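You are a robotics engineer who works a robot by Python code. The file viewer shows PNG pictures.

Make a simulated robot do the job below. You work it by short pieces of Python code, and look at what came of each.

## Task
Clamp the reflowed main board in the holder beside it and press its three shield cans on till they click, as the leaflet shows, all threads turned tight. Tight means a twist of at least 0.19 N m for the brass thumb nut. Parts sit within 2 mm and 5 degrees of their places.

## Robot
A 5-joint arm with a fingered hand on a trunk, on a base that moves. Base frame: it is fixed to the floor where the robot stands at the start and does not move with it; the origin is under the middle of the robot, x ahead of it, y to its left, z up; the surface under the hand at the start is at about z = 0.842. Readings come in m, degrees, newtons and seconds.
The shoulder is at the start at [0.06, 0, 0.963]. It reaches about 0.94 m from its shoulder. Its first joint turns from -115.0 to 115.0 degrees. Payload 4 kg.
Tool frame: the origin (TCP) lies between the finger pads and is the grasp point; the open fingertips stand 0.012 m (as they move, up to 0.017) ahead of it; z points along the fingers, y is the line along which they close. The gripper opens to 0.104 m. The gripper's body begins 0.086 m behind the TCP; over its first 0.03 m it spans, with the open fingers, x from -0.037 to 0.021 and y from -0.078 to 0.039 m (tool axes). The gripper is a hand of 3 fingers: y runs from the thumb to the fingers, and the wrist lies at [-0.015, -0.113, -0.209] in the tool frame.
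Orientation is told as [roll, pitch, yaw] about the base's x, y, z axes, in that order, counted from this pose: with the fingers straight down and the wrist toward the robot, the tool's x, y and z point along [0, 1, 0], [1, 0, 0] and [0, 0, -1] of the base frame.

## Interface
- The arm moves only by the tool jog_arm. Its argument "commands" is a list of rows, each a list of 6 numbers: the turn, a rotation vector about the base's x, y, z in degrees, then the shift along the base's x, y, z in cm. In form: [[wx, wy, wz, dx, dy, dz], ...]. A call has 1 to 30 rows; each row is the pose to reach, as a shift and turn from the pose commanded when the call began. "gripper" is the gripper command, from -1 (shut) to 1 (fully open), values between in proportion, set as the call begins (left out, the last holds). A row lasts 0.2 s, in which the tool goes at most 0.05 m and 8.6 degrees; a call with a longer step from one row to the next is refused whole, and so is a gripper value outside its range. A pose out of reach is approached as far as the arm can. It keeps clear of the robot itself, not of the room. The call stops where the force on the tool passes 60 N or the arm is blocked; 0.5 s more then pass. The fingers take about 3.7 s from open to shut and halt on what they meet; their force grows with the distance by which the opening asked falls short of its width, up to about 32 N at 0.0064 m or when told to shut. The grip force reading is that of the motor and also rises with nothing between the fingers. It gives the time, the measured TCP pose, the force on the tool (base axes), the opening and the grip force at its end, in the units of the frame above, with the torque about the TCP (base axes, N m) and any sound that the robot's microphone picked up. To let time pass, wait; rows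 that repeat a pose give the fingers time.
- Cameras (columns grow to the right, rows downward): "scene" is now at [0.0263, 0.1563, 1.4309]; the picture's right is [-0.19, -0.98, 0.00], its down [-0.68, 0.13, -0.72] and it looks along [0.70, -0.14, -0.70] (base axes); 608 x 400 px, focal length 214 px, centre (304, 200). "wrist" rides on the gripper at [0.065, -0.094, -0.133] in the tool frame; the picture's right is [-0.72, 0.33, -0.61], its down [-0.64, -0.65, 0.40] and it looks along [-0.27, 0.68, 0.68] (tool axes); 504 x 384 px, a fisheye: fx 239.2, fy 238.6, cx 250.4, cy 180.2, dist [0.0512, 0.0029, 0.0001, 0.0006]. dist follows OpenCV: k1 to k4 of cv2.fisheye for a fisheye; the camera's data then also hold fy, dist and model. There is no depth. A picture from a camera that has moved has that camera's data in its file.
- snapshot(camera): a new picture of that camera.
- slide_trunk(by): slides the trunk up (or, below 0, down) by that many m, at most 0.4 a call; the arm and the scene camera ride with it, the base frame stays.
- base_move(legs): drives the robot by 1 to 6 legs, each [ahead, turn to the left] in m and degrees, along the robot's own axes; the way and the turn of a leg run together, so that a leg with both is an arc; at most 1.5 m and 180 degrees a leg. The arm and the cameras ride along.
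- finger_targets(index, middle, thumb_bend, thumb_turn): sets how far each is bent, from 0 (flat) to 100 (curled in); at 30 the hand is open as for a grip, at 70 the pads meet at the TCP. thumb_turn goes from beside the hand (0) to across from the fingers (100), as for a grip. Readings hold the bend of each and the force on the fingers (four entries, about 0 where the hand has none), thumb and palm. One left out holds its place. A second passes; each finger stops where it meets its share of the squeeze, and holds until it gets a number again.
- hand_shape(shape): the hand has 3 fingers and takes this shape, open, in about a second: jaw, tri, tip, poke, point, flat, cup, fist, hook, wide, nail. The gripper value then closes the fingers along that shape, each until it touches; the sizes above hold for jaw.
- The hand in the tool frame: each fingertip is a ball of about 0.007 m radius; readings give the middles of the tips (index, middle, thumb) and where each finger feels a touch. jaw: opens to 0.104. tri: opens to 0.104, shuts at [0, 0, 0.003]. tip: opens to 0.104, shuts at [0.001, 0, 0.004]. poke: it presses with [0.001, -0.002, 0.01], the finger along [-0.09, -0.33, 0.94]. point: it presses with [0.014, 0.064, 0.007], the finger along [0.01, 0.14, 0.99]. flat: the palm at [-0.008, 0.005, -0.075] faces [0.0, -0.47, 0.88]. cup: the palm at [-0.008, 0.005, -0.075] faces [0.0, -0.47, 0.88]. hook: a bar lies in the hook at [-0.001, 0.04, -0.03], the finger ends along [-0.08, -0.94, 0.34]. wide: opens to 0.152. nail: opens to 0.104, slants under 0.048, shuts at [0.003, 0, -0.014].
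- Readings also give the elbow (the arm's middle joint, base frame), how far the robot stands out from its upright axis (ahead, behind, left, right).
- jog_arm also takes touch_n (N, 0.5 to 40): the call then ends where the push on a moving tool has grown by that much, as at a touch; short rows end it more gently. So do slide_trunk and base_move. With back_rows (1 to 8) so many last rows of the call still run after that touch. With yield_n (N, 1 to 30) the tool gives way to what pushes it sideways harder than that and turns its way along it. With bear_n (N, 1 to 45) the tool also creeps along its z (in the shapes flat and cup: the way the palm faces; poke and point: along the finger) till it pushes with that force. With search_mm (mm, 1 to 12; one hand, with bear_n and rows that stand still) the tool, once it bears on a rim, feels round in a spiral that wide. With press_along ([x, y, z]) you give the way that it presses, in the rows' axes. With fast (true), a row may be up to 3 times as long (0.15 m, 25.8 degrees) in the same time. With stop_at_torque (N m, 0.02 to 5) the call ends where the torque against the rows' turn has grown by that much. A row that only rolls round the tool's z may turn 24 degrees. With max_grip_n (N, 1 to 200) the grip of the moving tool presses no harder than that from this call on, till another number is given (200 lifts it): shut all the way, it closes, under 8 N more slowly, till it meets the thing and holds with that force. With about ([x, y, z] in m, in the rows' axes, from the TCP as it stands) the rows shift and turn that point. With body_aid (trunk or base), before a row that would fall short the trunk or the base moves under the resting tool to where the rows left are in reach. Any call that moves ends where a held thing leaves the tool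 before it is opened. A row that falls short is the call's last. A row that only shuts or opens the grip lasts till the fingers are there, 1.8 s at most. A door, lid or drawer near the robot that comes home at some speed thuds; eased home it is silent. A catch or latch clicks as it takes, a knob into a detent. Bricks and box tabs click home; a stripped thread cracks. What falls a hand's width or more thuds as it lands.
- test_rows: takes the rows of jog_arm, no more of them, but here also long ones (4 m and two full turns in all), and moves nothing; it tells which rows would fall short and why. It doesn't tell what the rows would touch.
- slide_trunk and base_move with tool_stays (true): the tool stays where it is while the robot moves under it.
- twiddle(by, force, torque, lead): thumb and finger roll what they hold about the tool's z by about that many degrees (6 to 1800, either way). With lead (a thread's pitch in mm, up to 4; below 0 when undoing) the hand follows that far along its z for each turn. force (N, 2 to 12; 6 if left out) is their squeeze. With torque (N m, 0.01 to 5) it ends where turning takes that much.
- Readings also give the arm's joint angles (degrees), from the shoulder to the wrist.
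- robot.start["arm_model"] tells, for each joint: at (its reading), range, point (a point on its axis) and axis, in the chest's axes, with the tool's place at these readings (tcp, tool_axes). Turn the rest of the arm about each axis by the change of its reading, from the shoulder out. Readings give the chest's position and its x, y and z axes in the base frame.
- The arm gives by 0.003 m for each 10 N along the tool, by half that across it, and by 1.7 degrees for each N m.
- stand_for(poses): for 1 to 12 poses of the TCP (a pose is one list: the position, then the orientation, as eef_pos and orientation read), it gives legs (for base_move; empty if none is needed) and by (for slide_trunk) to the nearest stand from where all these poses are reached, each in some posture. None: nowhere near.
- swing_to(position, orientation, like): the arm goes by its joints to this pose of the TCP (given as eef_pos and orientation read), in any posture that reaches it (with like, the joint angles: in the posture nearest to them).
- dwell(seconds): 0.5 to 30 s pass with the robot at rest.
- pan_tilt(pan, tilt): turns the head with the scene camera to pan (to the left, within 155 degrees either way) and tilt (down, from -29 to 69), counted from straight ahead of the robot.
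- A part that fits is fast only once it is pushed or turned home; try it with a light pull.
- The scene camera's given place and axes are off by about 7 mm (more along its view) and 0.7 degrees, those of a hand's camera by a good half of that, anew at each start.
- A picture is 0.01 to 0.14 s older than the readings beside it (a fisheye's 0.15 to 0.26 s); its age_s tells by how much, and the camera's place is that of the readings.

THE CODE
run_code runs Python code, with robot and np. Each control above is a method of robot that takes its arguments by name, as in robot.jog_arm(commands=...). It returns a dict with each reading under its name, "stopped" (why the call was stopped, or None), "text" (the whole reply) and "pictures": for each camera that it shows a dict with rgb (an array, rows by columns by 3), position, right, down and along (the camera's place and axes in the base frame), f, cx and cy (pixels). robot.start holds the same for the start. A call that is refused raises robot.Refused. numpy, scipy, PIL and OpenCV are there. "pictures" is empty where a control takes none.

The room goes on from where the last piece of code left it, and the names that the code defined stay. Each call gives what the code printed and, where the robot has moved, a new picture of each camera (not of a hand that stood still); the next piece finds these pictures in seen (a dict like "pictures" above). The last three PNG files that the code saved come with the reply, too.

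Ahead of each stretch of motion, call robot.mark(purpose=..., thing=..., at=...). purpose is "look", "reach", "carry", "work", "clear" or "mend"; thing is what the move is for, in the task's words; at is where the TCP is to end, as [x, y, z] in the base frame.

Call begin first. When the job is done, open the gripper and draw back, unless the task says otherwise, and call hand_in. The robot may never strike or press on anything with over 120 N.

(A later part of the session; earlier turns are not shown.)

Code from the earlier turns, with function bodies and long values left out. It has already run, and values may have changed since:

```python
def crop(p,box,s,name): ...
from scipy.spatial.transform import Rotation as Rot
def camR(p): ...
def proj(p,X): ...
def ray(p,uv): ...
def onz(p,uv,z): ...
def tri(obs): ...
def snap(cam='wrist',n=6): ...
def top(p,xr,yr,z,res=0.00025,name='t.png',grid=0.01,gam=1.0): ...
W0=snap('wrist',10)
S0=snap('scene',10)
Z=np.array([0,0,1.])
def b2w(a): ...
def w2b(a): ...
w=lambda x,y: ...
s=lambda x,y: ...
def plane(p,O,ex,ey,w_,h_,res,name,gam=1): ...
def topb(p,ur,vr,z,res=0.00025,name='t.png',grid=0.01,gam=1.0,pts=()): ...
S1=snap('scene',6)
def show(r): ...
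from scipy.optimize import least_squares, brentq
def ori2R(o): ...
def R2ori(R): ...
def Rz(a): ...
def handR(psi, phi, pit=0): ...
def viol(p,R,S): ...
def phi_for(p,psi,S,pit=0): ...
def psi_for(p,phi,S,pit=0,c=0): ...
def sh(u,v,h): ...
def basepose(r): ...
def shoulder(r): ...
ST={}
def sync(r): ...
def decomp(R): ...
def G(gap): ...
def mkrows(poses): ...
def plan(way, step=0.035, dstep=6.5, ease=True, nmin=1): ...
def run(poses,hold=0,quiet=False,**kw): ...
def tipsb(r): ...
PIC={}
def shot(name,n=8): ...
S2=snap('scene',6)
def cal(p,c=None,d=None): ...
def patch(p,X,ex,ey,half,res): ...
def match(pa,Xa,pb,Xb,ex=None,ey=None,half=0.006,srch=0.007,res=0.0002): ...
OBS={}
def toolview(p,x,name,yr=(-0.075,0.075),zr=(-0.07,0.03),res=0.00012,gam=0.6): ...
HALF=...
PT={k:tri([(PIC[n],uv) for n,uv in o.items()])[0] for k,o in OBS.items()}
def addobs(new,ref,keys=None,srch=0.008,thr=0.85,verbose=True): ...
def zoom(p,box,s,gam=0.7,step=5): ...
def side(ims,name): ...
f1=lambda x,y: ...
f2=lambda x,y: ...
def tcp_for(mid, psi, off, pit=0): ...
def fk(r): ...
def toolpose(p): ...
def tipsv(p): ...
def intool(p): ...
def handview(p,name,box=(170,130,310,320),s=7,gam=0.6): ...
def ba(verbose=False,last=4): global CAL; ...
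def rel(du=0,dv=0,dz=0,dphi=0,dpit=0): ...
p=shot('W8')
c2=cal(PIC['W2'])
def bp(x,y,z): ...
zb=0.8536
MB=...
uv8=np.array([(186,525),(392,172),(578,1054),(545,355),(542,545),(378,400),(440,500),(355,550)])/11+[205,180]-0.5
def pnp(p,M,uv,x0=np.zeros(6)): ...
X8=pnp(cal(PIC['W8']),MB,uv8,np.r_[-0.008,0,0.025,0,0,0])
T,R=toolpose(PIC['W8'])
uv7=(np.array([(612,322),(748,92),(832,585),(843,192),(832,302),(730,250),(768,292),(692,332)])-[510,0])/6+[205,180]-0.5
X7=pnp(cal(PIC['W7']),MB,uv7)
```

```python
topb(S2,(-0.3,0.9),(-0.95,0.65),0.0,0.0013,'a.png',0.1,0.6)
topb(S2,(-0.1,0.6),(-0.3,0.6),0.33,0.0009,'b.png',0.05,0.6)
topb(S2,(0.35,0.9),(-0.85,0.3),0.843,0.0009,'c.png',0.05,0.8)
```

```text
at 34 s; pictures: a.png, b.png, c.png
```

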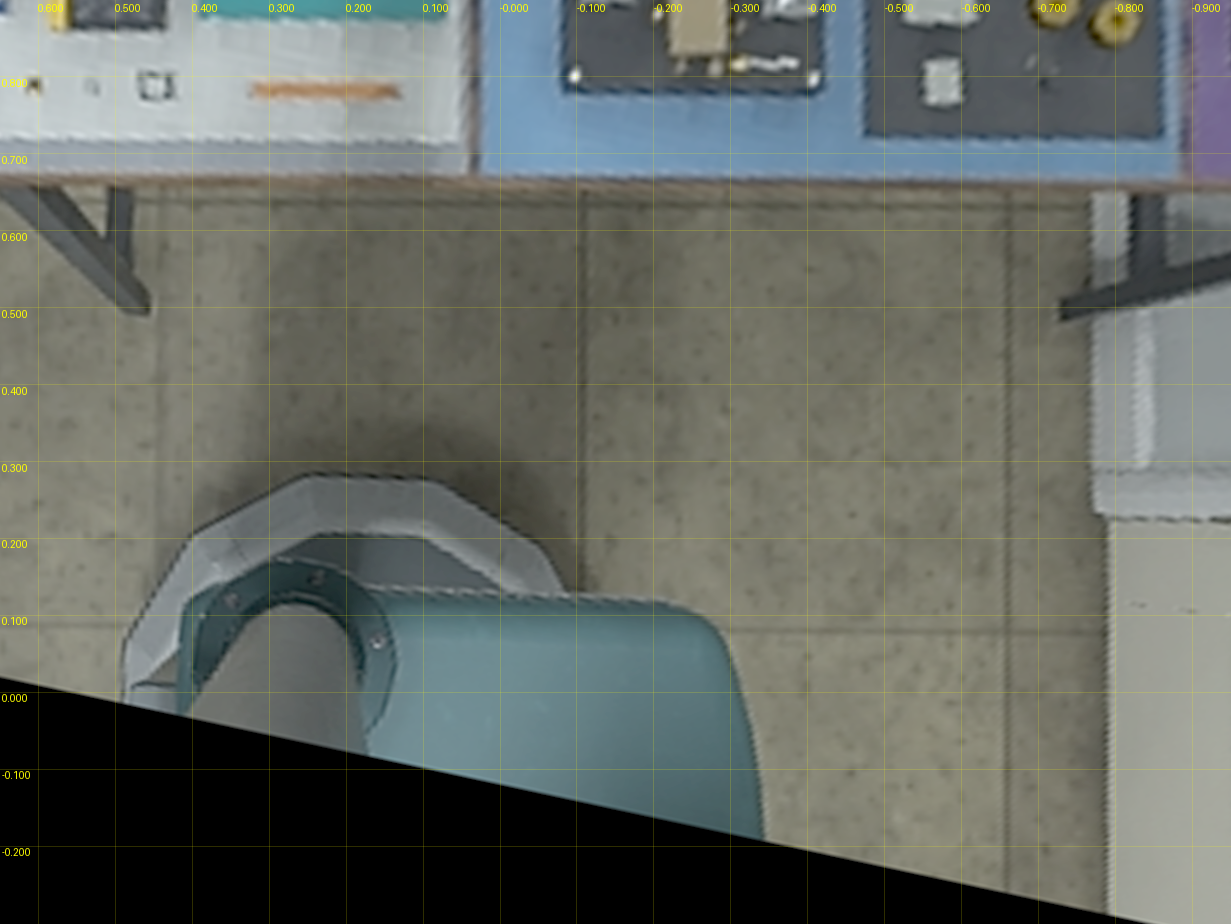

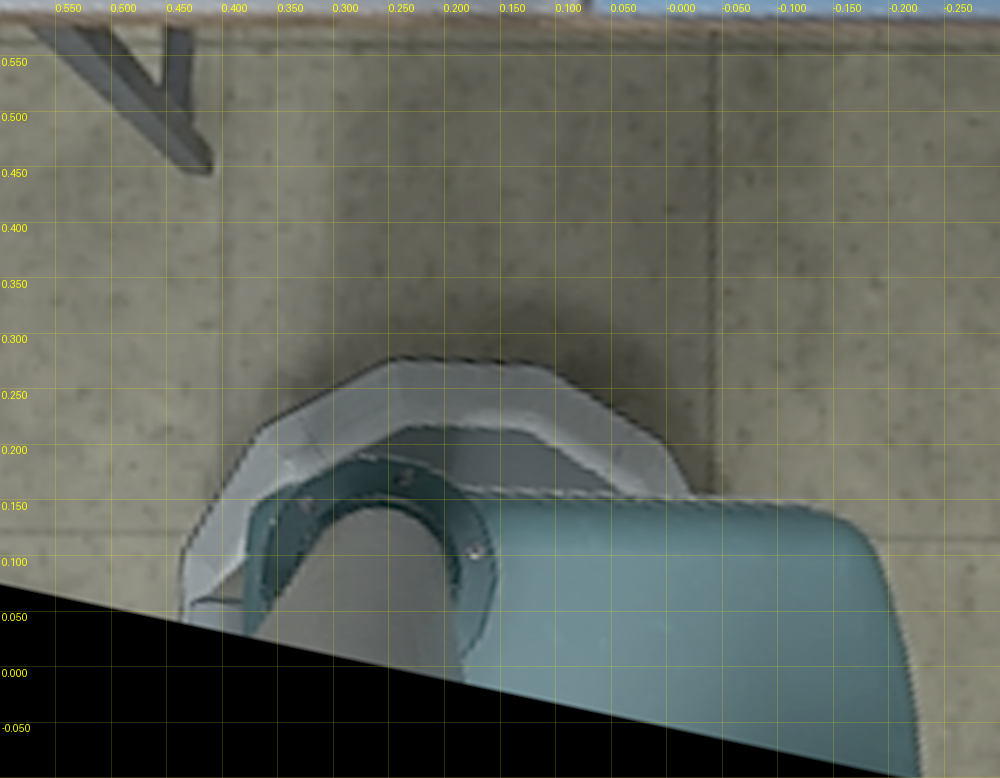

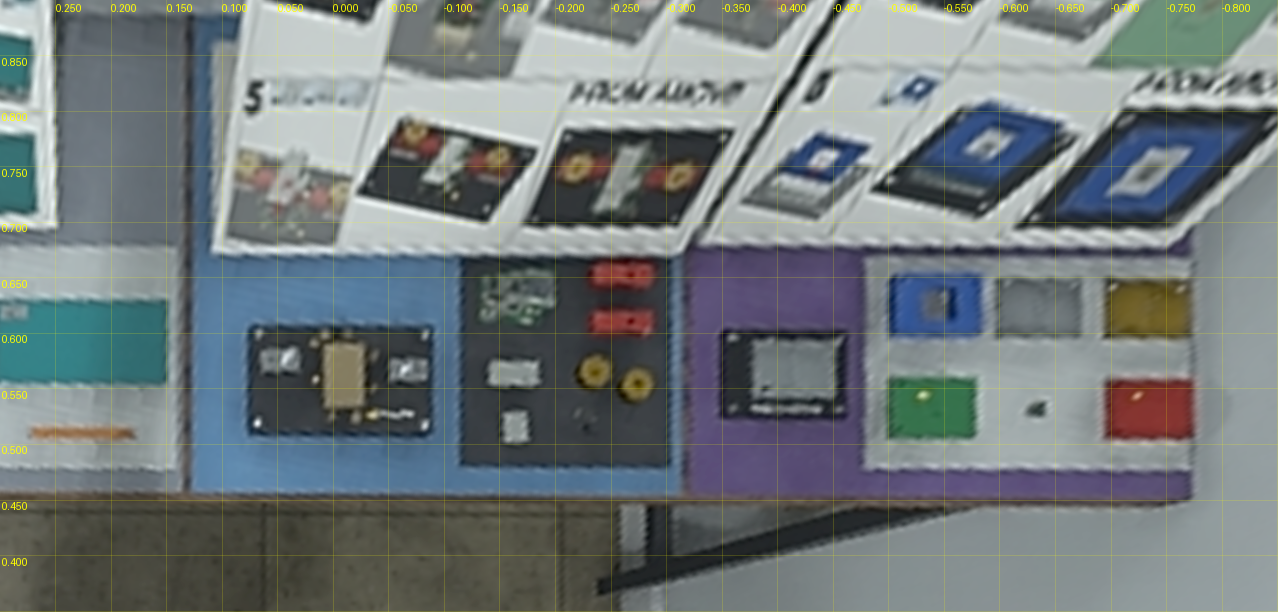

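```python
def inbase(p,uv,z,bp_):
    X=w2b(onz(p,uv,z))-[bp_[0],bp_[1],0]; return (Rz(-bp_[2])@X)[:2].round(3)
b0=(0,0,-16.7); b2=(0.007,0.187,-92.0)
print(w2b(S0['position']),w2b(S2['position']))
for dz in (0.05,0.1,0.15,0.2,0.3):
    print('below chest',dz,'S0',[inbase(S0,uv,0.9636-dz,b0) for uv in [(281,358),(370,329),(278,395)]],'S2',[inbase(S2,uv,1.19-dz,b2) for uv in [(386,346),(417,398),(330,350)]])
for z in (0.2,0.3,0.4):
    print('fixed',z,'S0',[inbase(S0,uv,z,b0) for uv in [(281,358),(370,329),(278,395)]],'S2',[inbase(S2,uv,z,b2) for uv in [(386,346),(417,398),(330,350)]])
for z in (0,0.1,0.2,0.3):
    print('base',z,'S2',[inbase(S2,uv,z,b2) for uv in [(322,325),(303,329),(283,345),(268,375),(349,338)]],'W0',[inbase(W0,uv,z,b0) for uv in [(20,326),(50,329),(80,352),(104,381)]])
side([zoom(S2,(250,300,440,400),5),zoom(W0,(0,290,130,384),5)],'a.png')
zoom(S1,(140,230,360,400),6,0.55).save('b.png')
```

```text
[0.0701 0.1422 1.4309] [0.2534 0.2251 1.6393]
below chest 0.05 S0 [array([0.119, 0.185]), array([ 0.133, -0.008]), array([0.066, 0.196])] S2 [array([0.106, 0.198]), array([0.131, 0.117]), array([-0.002,  0.211])]
below chest 0.1 S0 [array([0.128, 0.187]), array([ 0.144, -0.024]), array([0.07, 0.2 ])] S2 [array([0.121, 0.193]), array([0.148, 0.104]), array([0.002, 0.207])]
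below chest 0.15 S0 [array([0.137, 0.19 ]), array([ 0.154, -0.04 ]), array([0.074, 0.204])] S2 [array([0.136, 0.188]), array([0.166, 0.092]), array([0.007, 0.204])]
below chest 0.2 S0 [array([0.146, 0.193]), array([ 0.164, -0.056]), array([0.078, 0.207])] S2 [array([0.151, 0.184]), array([0.184, 0.079]), array([0.011, 0.2  ])]
below chest 0.3 S0 [array([0.164, 0.198]), array([ 0.185, -0.088]), array([0.085, 0.215])] S2 [array([0.182, 0.174]), array([0.219, 0.053]), array([0.02 , 0.194])]
fixed 0.2 S0 [array([0.247, 0.223]), array([ 0.281, -0.235]), array([0.121, 0.251])] S2 [array([0.392, 0.109]), array([ 0.464, -0.123]), array([0.081, 0.146])]
fixed 0.3 S0 [array([0.229, 0.218]), array([ 0.26 , -0.204]), array([0.113, 0.243])] S2 [array([0.362, 0.119]), array([ 0.429, -0.097]), array([0.073, 0.153])]
fixed 0.4 S0 [array([0.211, 0.213]), array([ 0.239, -0.172]), array([0.106, 0.235])] S2 [array([0.331, 0.128]), array([ 0.393, -0.072]), array([0.064, 0.16 ])]
base 0 S2 [array([0.08 , 0.274]), array([-0.048,  0.274]), array([-0.188,  0.21 ]), array([-0.295,  0.078]), array([0.235, 0.173])] W0 [array([0.207, 0.188]), array([0.27 , 0.083]), array([ 0.257, -0.067]), array([ 0.195, -0.212])]
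base 0.1 S2 [array([0.072, 0.272]), array([-0.048,  0.272]), array([-0.18 ,  0.212]), array([-0.28 ,  0.088]), array([0.218, 0.177])] W0 [array([0.23 , 0.178]), array([0.288, 0.082]), array([ 0.276, -0.055]), array([ 0.219, -0.187])]
base 0.2 S2 [array([0.064, 0.27 ]), array([-0.048,  0.27 ]), array([-0.171,  0.214]), array([-0.265,  0.099]), array([0.2  , 0.181])] W0 [array([0.252, 0.168]), array([0.305, 0.081]), array([ 0.294, -0.043]), array([ 0.243, -0.162])]
base 0.3 S2 [array([0.056, 0.269]), array([-0.048,  0.268]), array([-0.162,  0.217]), array([-0.249,  0.109]), array([0.183, 0.186])] W0 [array([0.275, 0.158]), array([0.323, 0.08 ]), array([ 0.313, -0.03 ]), array([ 0.267, -0.137])]
at 34 s; pictures: a.png, b.png
```

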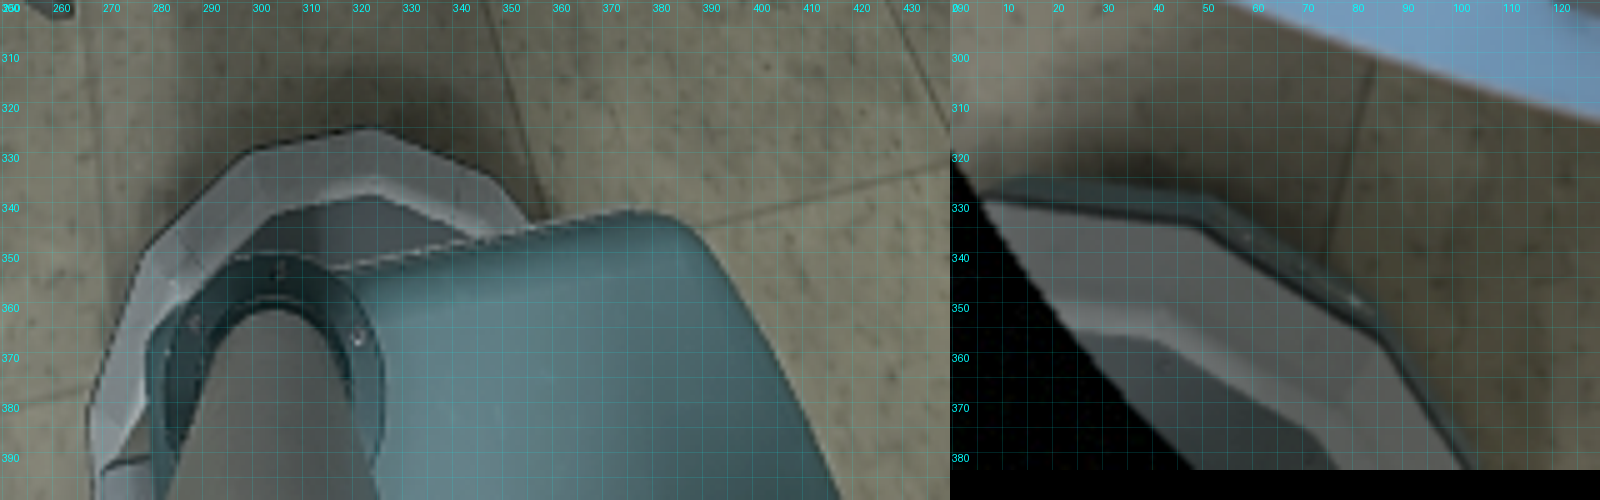

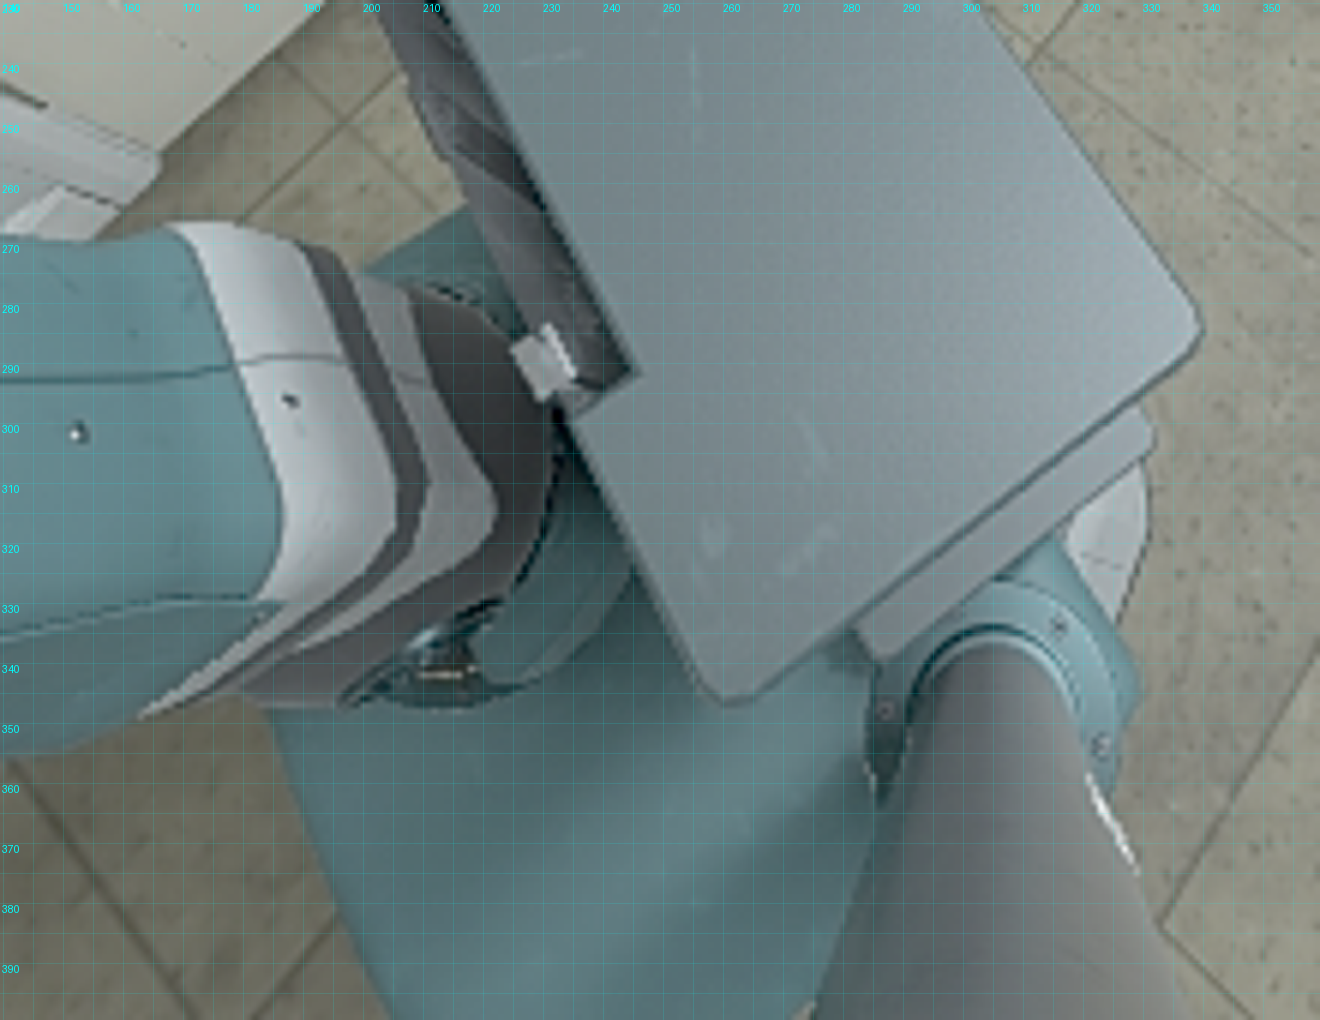

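```python
def equiv(bpose,pb,phi,pit,dz=0,c=45):
    # pose at a future stand, expressed at the present stand
    S=sh(*bpose); p=b2w(pb); psi=psi_for(p,phi,S,pit,c); R=handR(psi,phi,pit); now=basepose(ST['r'])
    M=Rz(now[2]-bpose[2]); return psi,(b2w([now[0],now[1],0])+M@(p-b2w([bpose[0],bpose[1],0]))-Z*dz,M@R)
def arc_to(now,u,v):
    d=np.array([u,v])-now[:2]; a=(np.degrees(np.arctan2(d[1],d[0]))-now[2]+180)%360-180; s_=1
    if abs(a)>90: a=(a+360)%360-180; s_=-1
    L=np.linalg.norm(d)/np.sinc(np.radians(a)/np.pi); return [float(s_*L),float(2*a)]
now=basepose(ST['r']); leg=arc_to(now,0.375,-0.40); print(now,leg)
for dv in (0,0.02,0.04):
    psi,ps=equiv((0.375,-0.40+dv,now[2]+leg[1]),(0.541,-0.004,0.868),21,10,0.05,90)
    print(psi,robot.test_rows(commands=mkrows([ps]))['text'])
```

```text
[  0.0073   0.1877 -92.0218] [0.7357806125801635, 68.1012854799904]
97.16134973500611 would fall short: row 1 (row 1: the arm can't take that pose from this posture; short by 0.279 m and 24.0 degrees; another posture of the arm reaches the last pose; with body_aid the robot looks for a place from which the rows are in reach)
fingertips at the last pose, as now bent (base frame): [[0.383, 0.314, 0.819], [0.349, 0.299, 0.875], [0.351, 0.282, 0.812]]
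96.47241729300114 would fall short: row 1 (row 1: the arm can't take that pose from this posture; short by 0.282 m and 24.0 degrees; another posture of the arm reaches the last pose; with body_aid the robot looks for a place from which the rows are in reach)
fingertips at the last pose, as now bent (base frame): [[0.368, 0.301, 0.819], [0.333, 0.286, 0.875], [0.335, 0.269, 0.812]]
95.71641062509575 would fall short: row 1 (row 1: the arm can't take that pose from this posture; short by 0.285 m and 24.0 degrees; the last pose is in reach with the trunk moved by 0.05 m; with body_aid the robot looks for a place from which the rows are in reach)
fingertips at the last pose, as now bent (base frame): [[0.352, 0.289, 0.819], [0.317, 0.274, 0.875], [0.32, 0.257, 0.812]]
at 34 s; pictures: scene, wrist
```

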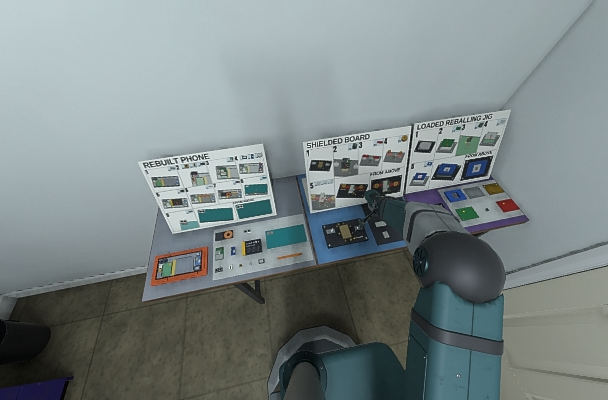

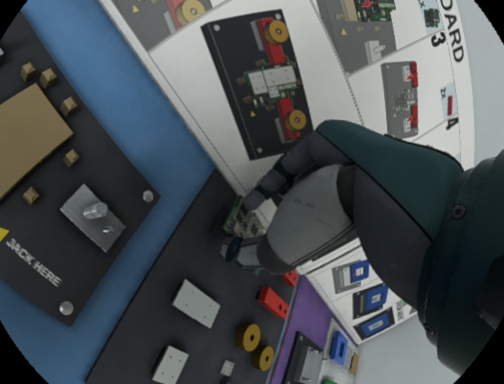

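```python
def testat(bpose,pb,phi,pit,dz=0,c=90):
    psi,ps=equiv(bpose,pb,phi,pit,dz,c)
    pl=plan([(*w2b(ps[0]),phi,pit)],step=0.03,ease=False)
    return round(psi,1),robot.test_rows(commands=mkrows(pl))['text'].split('\n')[0]
for dz in (0,0.05,0.1):
  for dv in (0,0.02,0.04):
    print(dz,dv,testat((0.375,-0.40+dv,now[2]+leg[1]),(0.541,-0.004,0.868),21,10,dz),testat((0.375,-0.40+dv,now[2]+leg[1]),(0.541,-0.004,0.90),21,10,dz))
```

```text
0 0 (97.2, 'every row is in reach') (97.2, 'every row is in reach')
0 0.02 (96.5, 'every row is in reach') (96.5, 'every row is in reach')
0 0.04 (95.7, "would fall short: row 13 (row 13: the arm would meet the robot's body; short by 0.015 m and 2.0 degrees; the last pose is in reach with the trunk moved by 0.1 m; with body_aid the robot looks for a place from which the rows are in reach)") (95.7, "would fall short: row 13 (row 13: the arm would meet the robot's body; short by 0.014 m and 1.0 degrees; the last pose is in reach with the trunk moved by 0.15 m; with body_aid the robot looks for a place from which the rows are in reach)")
0.05 0 (97.2, 'every row is in reach') (97.2, 'every row is in reach')
0.05 0.02 (96.5, 'every row is in reach') (96.5, 'every row is in reach')
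0.05 0.04 (95.7, "would fall short: row 13 (row 13: the arm would meet the robot's body; short by 0.014 m and 1.0 degrees; the last pose is in reach with the trunk moved by 0.05 m; with body_aid the robot looks for a place from which the rows are in reach)") (95.7, "would fall short: row 13 (row 13: the arm would meet the robot's body; short by 0.015 m and 2.0 degrees; the last pose is in reach with the trunk moved by 0.1 m; with body_aid the robot looks for a place from which the rows are in reach)")
0.1 0 (97.2, 'every row is in reach') (97.2, 'every row is in reach')
0.1 0.02 (96.5, 'every row is in reach') (96.5, 'every row is in reach')
0.1 0.04 (95.7, 'every row is in reach') (95.7, "would fall short: row 13 (row 13: the arm would meet the robot's body; short by 0.004 m and 0.0 degrees; the last pose is in reach with the trunk moved by 0.05 m; with body_aid the robot looks for a place from which the rows are in reach)")
at 34 s; pictures: scene, wrist
```

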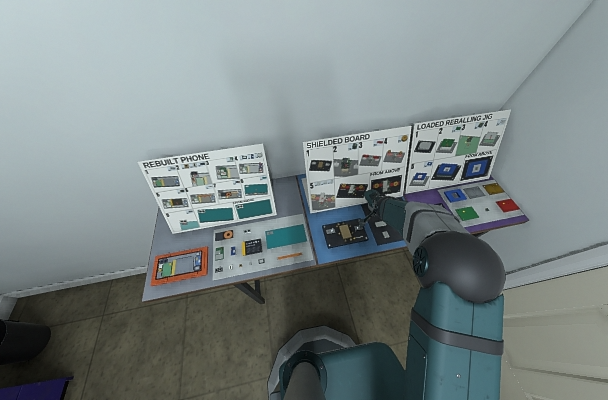

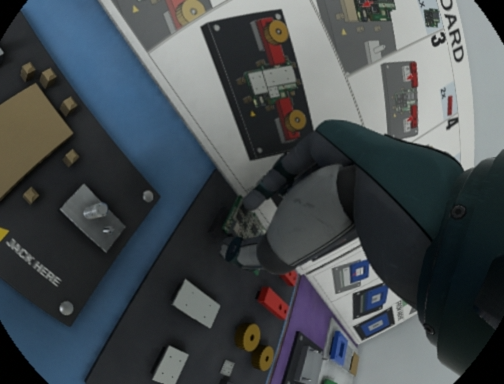

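```python
T,R=toolpose(PIC['W8']); BT8=(X8-T)@R
r=robot.slide_trunk(by=0.06); sync(r); print(r['stopped'],r['finger_gap'],r.get('touch'))
r=run(plan([(0.50,0.115,0.93,19,10)],step=0.03))
p=shot('W9'); p['st']=1
side([zoom(PIC[n],(205,180,290,285),8,0.6) for n in ('W8','W9')],'a.png')
```

```text
None 0.0304 [[0.0001, 0.0226, 0.0116], None, [0.0009, -0.0179, 0.0028]]
stop None t 38.0 tcp(b) [0.4991 0.1134 0.9292] ori [-19.0, -10.1, 35.0] F(b) [-0.5 -0.   0.4] M [-0.02, -0.03, 0.01]
 gap 0.0303 gf 6.0 bend [58.0, 100.0, 57.0, 100.0] ff [5.8, 0.0, 0.0, 0.0, 5.0, 0.0] tips [[0.0, 0.0214, 0.0039], [-0.0087, -0.0034, -0.0578], [-0.0001, -0.024, 0.0037]]
 q [-90.7, 45.9, 0.0, 129.1, 0.0, -45.5, -24.5] chest(b) [0.0063 0.1863 1.2504] head -92.02 [-0.0477, 0.1837, -75.3]
   touch : [[0.0001, 0.0233, 0.0123], None, [0.0007, -0.0175, 0.0039]]
   joints allow a turn about the tool's z of : [0.0, 0.0]
 aim [0.5   0.115 0.93 ] [18.59 19.   10.  ] is [18.3 19.  10.1]
at 38 s; pictures: scene, wrist, a.png
```

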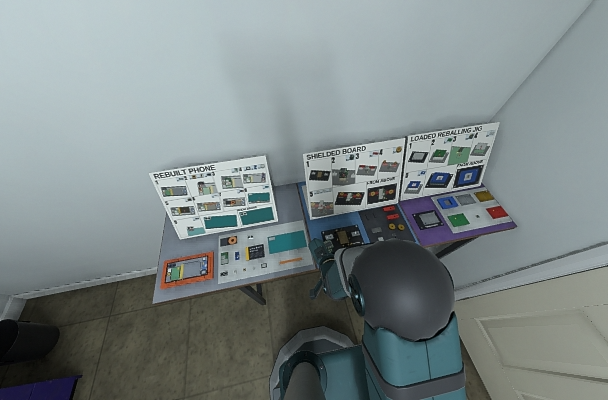

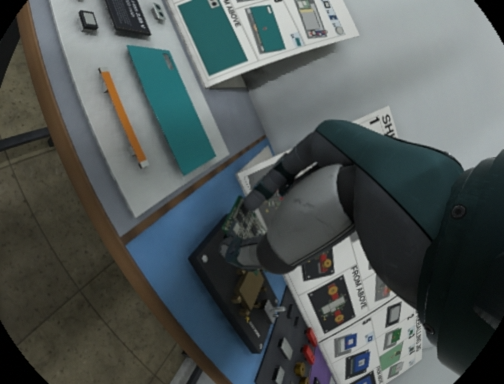

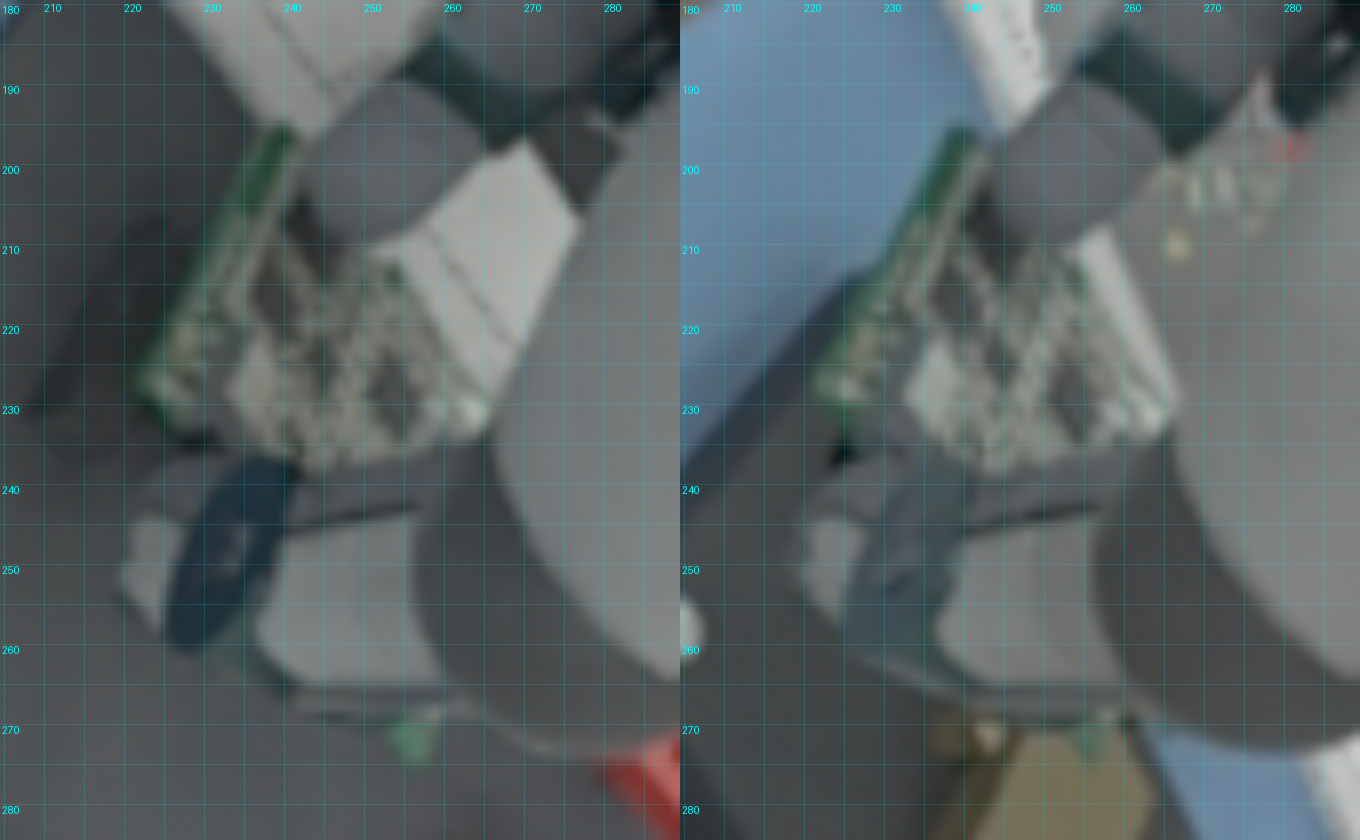

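```python
leg=arc_to(basepose(ST['r']),0.372,-0.397); print(leg)
r=robot.base_move(legs=[leg]); sync(r); show(r); print(decomp(ST['R']))
p=shot('W10'); p['st']=2
side([zoom(PIC[n],(205,180,290,285),8,0.6) for n in ('W9','W10')],'a.png')
topb(cal(p),(0.48,0.64),(-0.10,0.10),0.864,0.00015,'b.png',0.01,0.7,pts=[w2b(PT[k]) for k in ('padFL','padFR','padNL')])
```

```text
[0.7308904970017771, 68.20880954197912]
stop None t 42.1 tcp(b) [0.6271 0.0256 0.9308] ori [-19.2, -10.0, 102.5] F(b) [ 0.3 -0.5  0.3] M [0.02, -0.01, 0.02]
 gap 0.0299 gf 6.6 bend [58.0, 100.0, 58.0, 100.0] ff [5.7, 0.1, 0.1, 0.0, 4.9, 0.0] tips [[0.0, 0.0214, 0.0039], [-0.0087, -0.0034, -0.0578], [-0.0006, -0.024, 0.0033]]
 q [-90.7, 45.8, 0.0, 129.1, 0.0, -45.3, -24.9] chest(b) [ 0.3682 -0.4     1.2498] head -24.86 [0.4655, -0.2781, -8.3]
   touch : [[-0.0004, 0.0228, 0.0115], None, [0.0015, -0.0188, 0.0039]]
   cut short : leg 1
(np.float64(85.80000000000001), np.float64(19.199999999999996), np.float64(9.99999999999999))
at 42 s; pictures: scene, wrist, a.png, b.png
```

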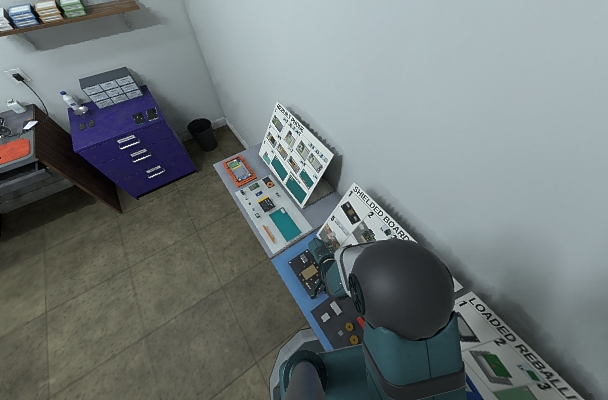

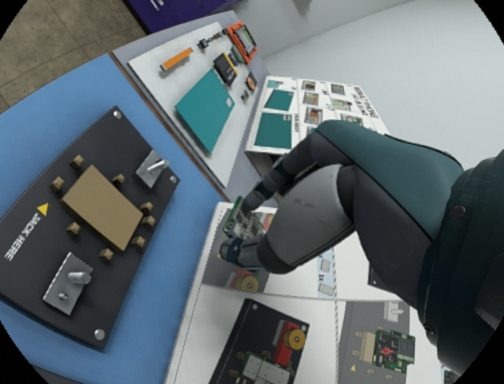

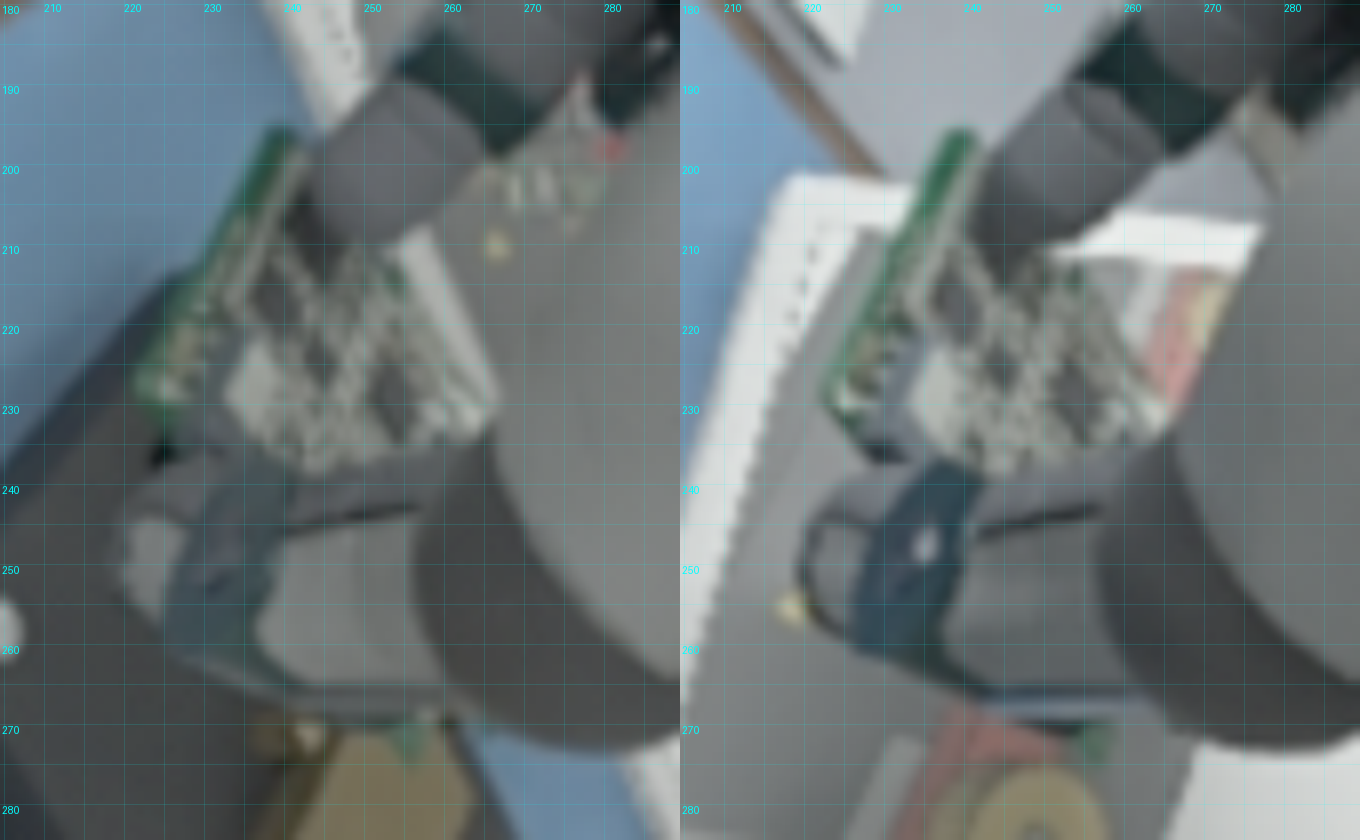

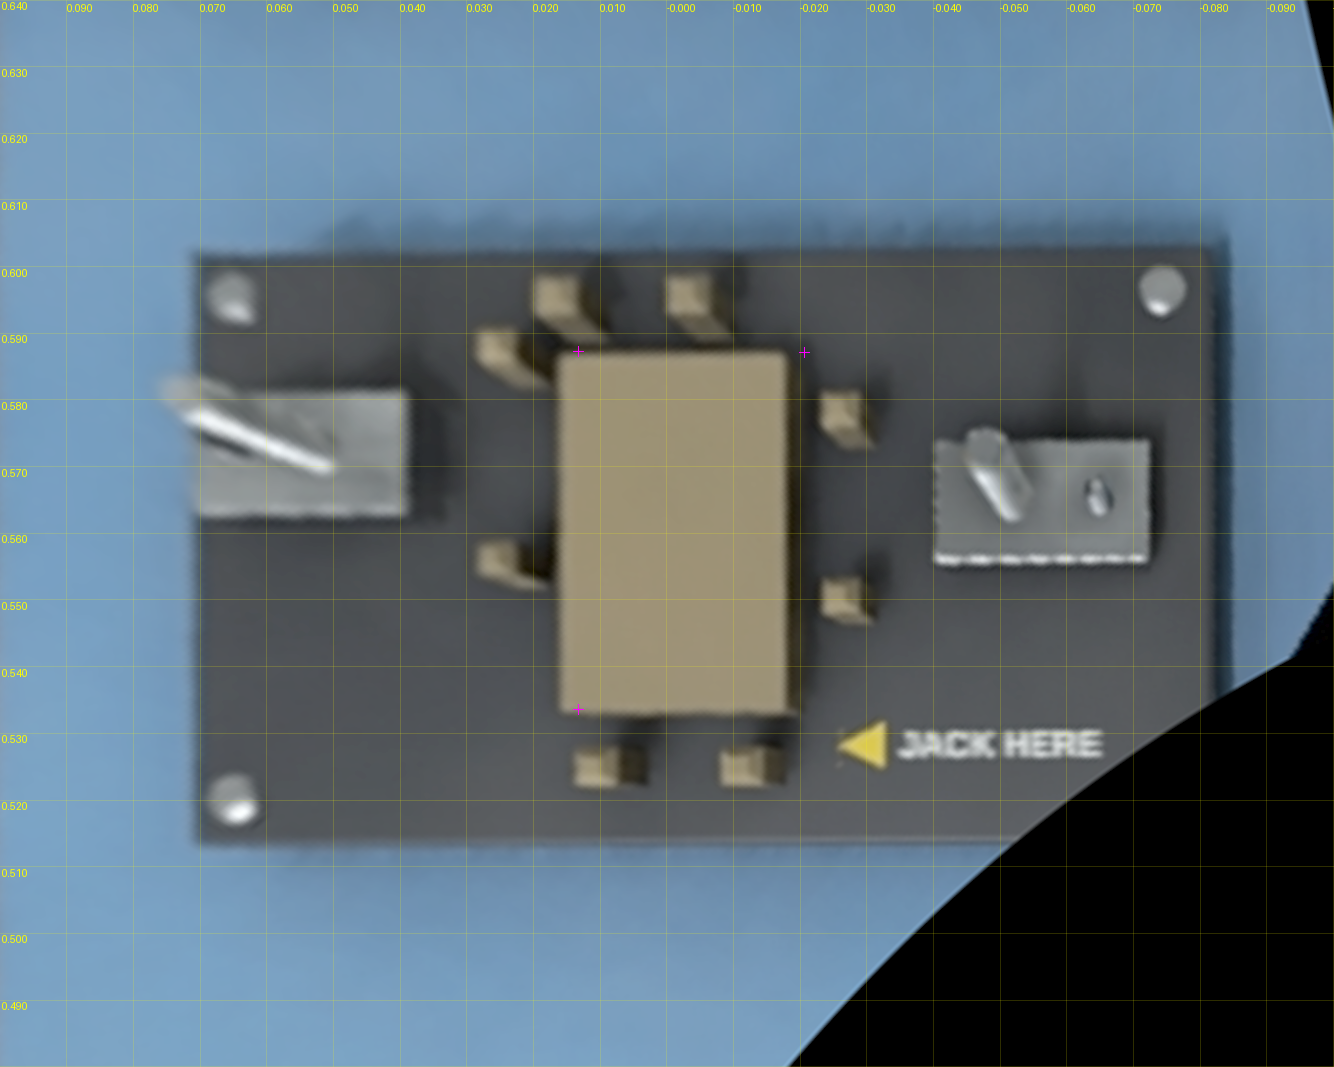

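```python
print(r['text'][-330:])
p=PIC['W10']; p['delta']=np.r_[b2w([0,-0.0028,0]),0,0,0]
HK=['scrFR','scrNR','tri','jack','here','padFL','padFR','padNL']
addobs('W10','W1',keys=HK+['l2','l3','l4','l14'],srch=0.005,thr=0.8)
def newfeat(k,ref,xb,half):
    PT[k]=b2w(xb); OBS[k]={ref:proj(cal(PIC[ref]),PT[k])}; HALF[k]=half
NF={'padNR':((0.533,-0.0208,0.864),0.003),'blkR1':((0.556,-0.043,0.864),0.003),'blkR2':((0.574,-0.043,0.864),0.003),'blkR3':((0.574,-0.0752,0.864),0.003),'blkR4':((0.556,-0.0752,0.864),0.003),'blkL1':((0.5625,0.036,0.864),0.004),'blkL2':((0.5815,0.036,0.864),0.004)}
for k,(x,h) in NF.items(): newfeat(k,'W10',x,h)
HK+=list(NF)
for n in ('W0','W1','W2','W3','W5','W8'): addobs(n,'W10',keys=list(NF),srch=0.003,thr=0.88)
ZPRI={'small':(0.8466,0.0007),'matNL':(0.843,0.001)}
ba(True,2)
zoom(PIC['W10'],(205,180,290,285),11,0.6).save('a.png')
topb(cal(PIC['W10']),(0.515,0.605),(-0.04,0.035),0.8655,0.00008,'b.png',0.005,0.6)
topb(cal(PIC['W1']),(0.515,0.605),(-0.04,0.035),0.8655,0.00008,'c.png',0.005,0.6)
```

```text
18, -0.0203, 1.462]
trunk travel left (down, up): [-0.763, 0.227]
robot x, y, heading: [0.4655, -0.2781, -8.3]
stands out: [0.286, 0.286, 0.531, 0.326]
chest position: [0.4676, -0.2773, 1.2498]
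chest axes: [[0.9899, -0.1419, 0.0002], [0.1419, 0.9899, -0.0003], [-0.0001, 0.0003, 1.0]]
head pan, tilt: [79.9, 57.9]
cut short: leg 1
scrFR 0.92 [-0.1 -0.6  0. ] | tri 0.99 [-0.2 -0.1  0. ] | jack 0.99 [-0.2 -0.2  0. ] | here 0.98 [-0.2 -0.3  0. ] | padFL 0.93 [-0.3 -0.   0. ] | padFR 0.99 [-0.2 -0.2  0. ] | padNL 0.98 [-0.2  0.1  0. ] | 
padNR 0.96 [ 0.2 -0.1  0. ] | blkR1 0.85 [ 0.3 -0.1  0. ] | blkR2 0.94 [0.1 0.2 0. ] | blkR3 0.95 [0.1 0.2 0. ] | blkR4 0.85 [ 0.1 -0.1  0. ] | blkL1 0.98 [-0.1 -0.2  0. ] | blkL2 0.99 [ 0.1 -0.4  0. ] | 
padNR 0.89 [-1.7 -0.3  0. ] | blkR1 0.86 [0.7 0.  0. ] | blkR2 0.96 [0.2 0.1 0. ] | blkR3 0.97 [0.5 0.2 0. ] | blkR4 0.89 [ 0.6 -0.2  0. ] | blkL1 0.97 [ 0.7 -0.4  0. ] | blkL2 0.99 [0.6 0.  0. ] | 
blkR1 0.89 [0.3 0.1 0. ] | blkR2 0.98 [-0.  -0.1  0. ] | blkR3 0.99 [0.  0.4 0. ] | blkR4 0.92 [0.4 0.1 0. ] | 
blkR1 0.86 [ 0.3 -0.1  0. ] | blkR2 0.98 [-0.2 -0.2  0. ] | blkR3 0.98 [-0.2 -0.   0. ] | blkR4 0.92 [ 0.1 -0.4  0. ] | 
blkR1 0.87 [ 0.3 -0.3  0. ] | blkR2 0.98 [-0.1 -0.2  0. ] | blkR3 0.97 [0.1 0.1 0. ] | blkR4 0.97 [-0.1 -0.3  0. ] | 
blkR1 0.86 [ 0.4 -0.4  0. ] | blkR2 0.98 [-0.1 -0.2  0. ] | blkR3 0.98 [-0.2  0.   0. ] | blkR4 0.97 [ 0.  -0.2  0. ] | 
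cost 82.1 CAL [0.49 4.01 1.79] [-0.01 -0.24 -0.3 ] sd [0.57 0.78 1.34] [0.21 0.13 0.19]
stand 0 [ 2.55  0.47 -0.08] -0.03; stand 1 [-0.  0.  0.] -0.0; stand 2 [-0.21 -2.84 -0.07] 0.1; 
W8 15 rms 0.09 [ 1.32  0.29 -1.85] [ 0.09 -0.08  0.1 ] []
W10 14 rms 0.13 [-0.   -0.03 -0.52] [ 0.01 -0.04  0.01] []
scrFR [ 0.6006 -0.0765  0.8557] 10 | scrNR [ 0.5211 -0.0774  0.8558] 9 | tri [ 0.5288 -0.0304  0.8558] 3 | jack [ 0.5288 -0.0438  0.8558] 3 | here [ 0.5288 -0.0602  0.8559] 10 | padFL [0.5872 0.013  0.8634] 10 | padFR [ 0.5872 -0.0208  0.8634] 10 | padNL [0.5335 0.0129 0.8634] 3 | matNL [ 0.4868 -0.1135  0.843 ] 3 | med [ 0.5196 -0.1572  0.8546] 3 | bigL [ 0.5665 -0.1391  0.8544] 9 | bigR [ 0.5664 -0.1712  0.8545] 9 | brd1 [ 0.6387 -0.1391  0.8539] 7 | brd2 [ 0.6178 -0.1659  0.8535] 3 | c1 [ 0.6113 -0.2564  0.86  ] 2 | c2 [ 0.653  -0.2559  0.86  ] 2 | nut [ 0.5675 -0.2212  0.86  ] 2 | small [ 0.5394 -0.2177  0.8468] 9 | l2 [ 0.7162 -0.1103  0.916 ] 9 | l3 [ 0.7006 -0.0858  0.8902] 9 | l4 [ 0.6953 -0.1179  0.8809] 6 | l6 [ 0.7132 -0.1788  0.9099] 2 | l7 [ 0.6925 -0.1606  0.8727] 3 | l8 [ 0.725  -0.1604  0.93  ] 2 | l9 [ 0.7407 -0.1653  0.9573] 2 | l10 [ 0.8028 -0.1041  1.0668] 9 | l11 [ 0.8055 -0.2811  1.0667] 2 | l12 [ 0.7839 -0.2231  1.0311] 3 | l14 [ 0.718  -0.1326  0.9194] 3 | padNR [ 0.5334 -0.0196  0.8596] 3 | blkR1 [ 0.5559 -0.0433  0.8645] 2 | blkR2 [ 0.5735 -0.0434  0.8646] 7 | blkR3 [ 0.5737 -0.0751  0.8644] 7 | blkR4 [ 0.5559 -0.0753  0.8649] 6 | blkL1 [0.5619 0.0344 0.8652] 3 | blkL2 [0.5808 0.0349 0.8648] 3 |
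at 42 s; pictures: a.png, b.png, c.png
```

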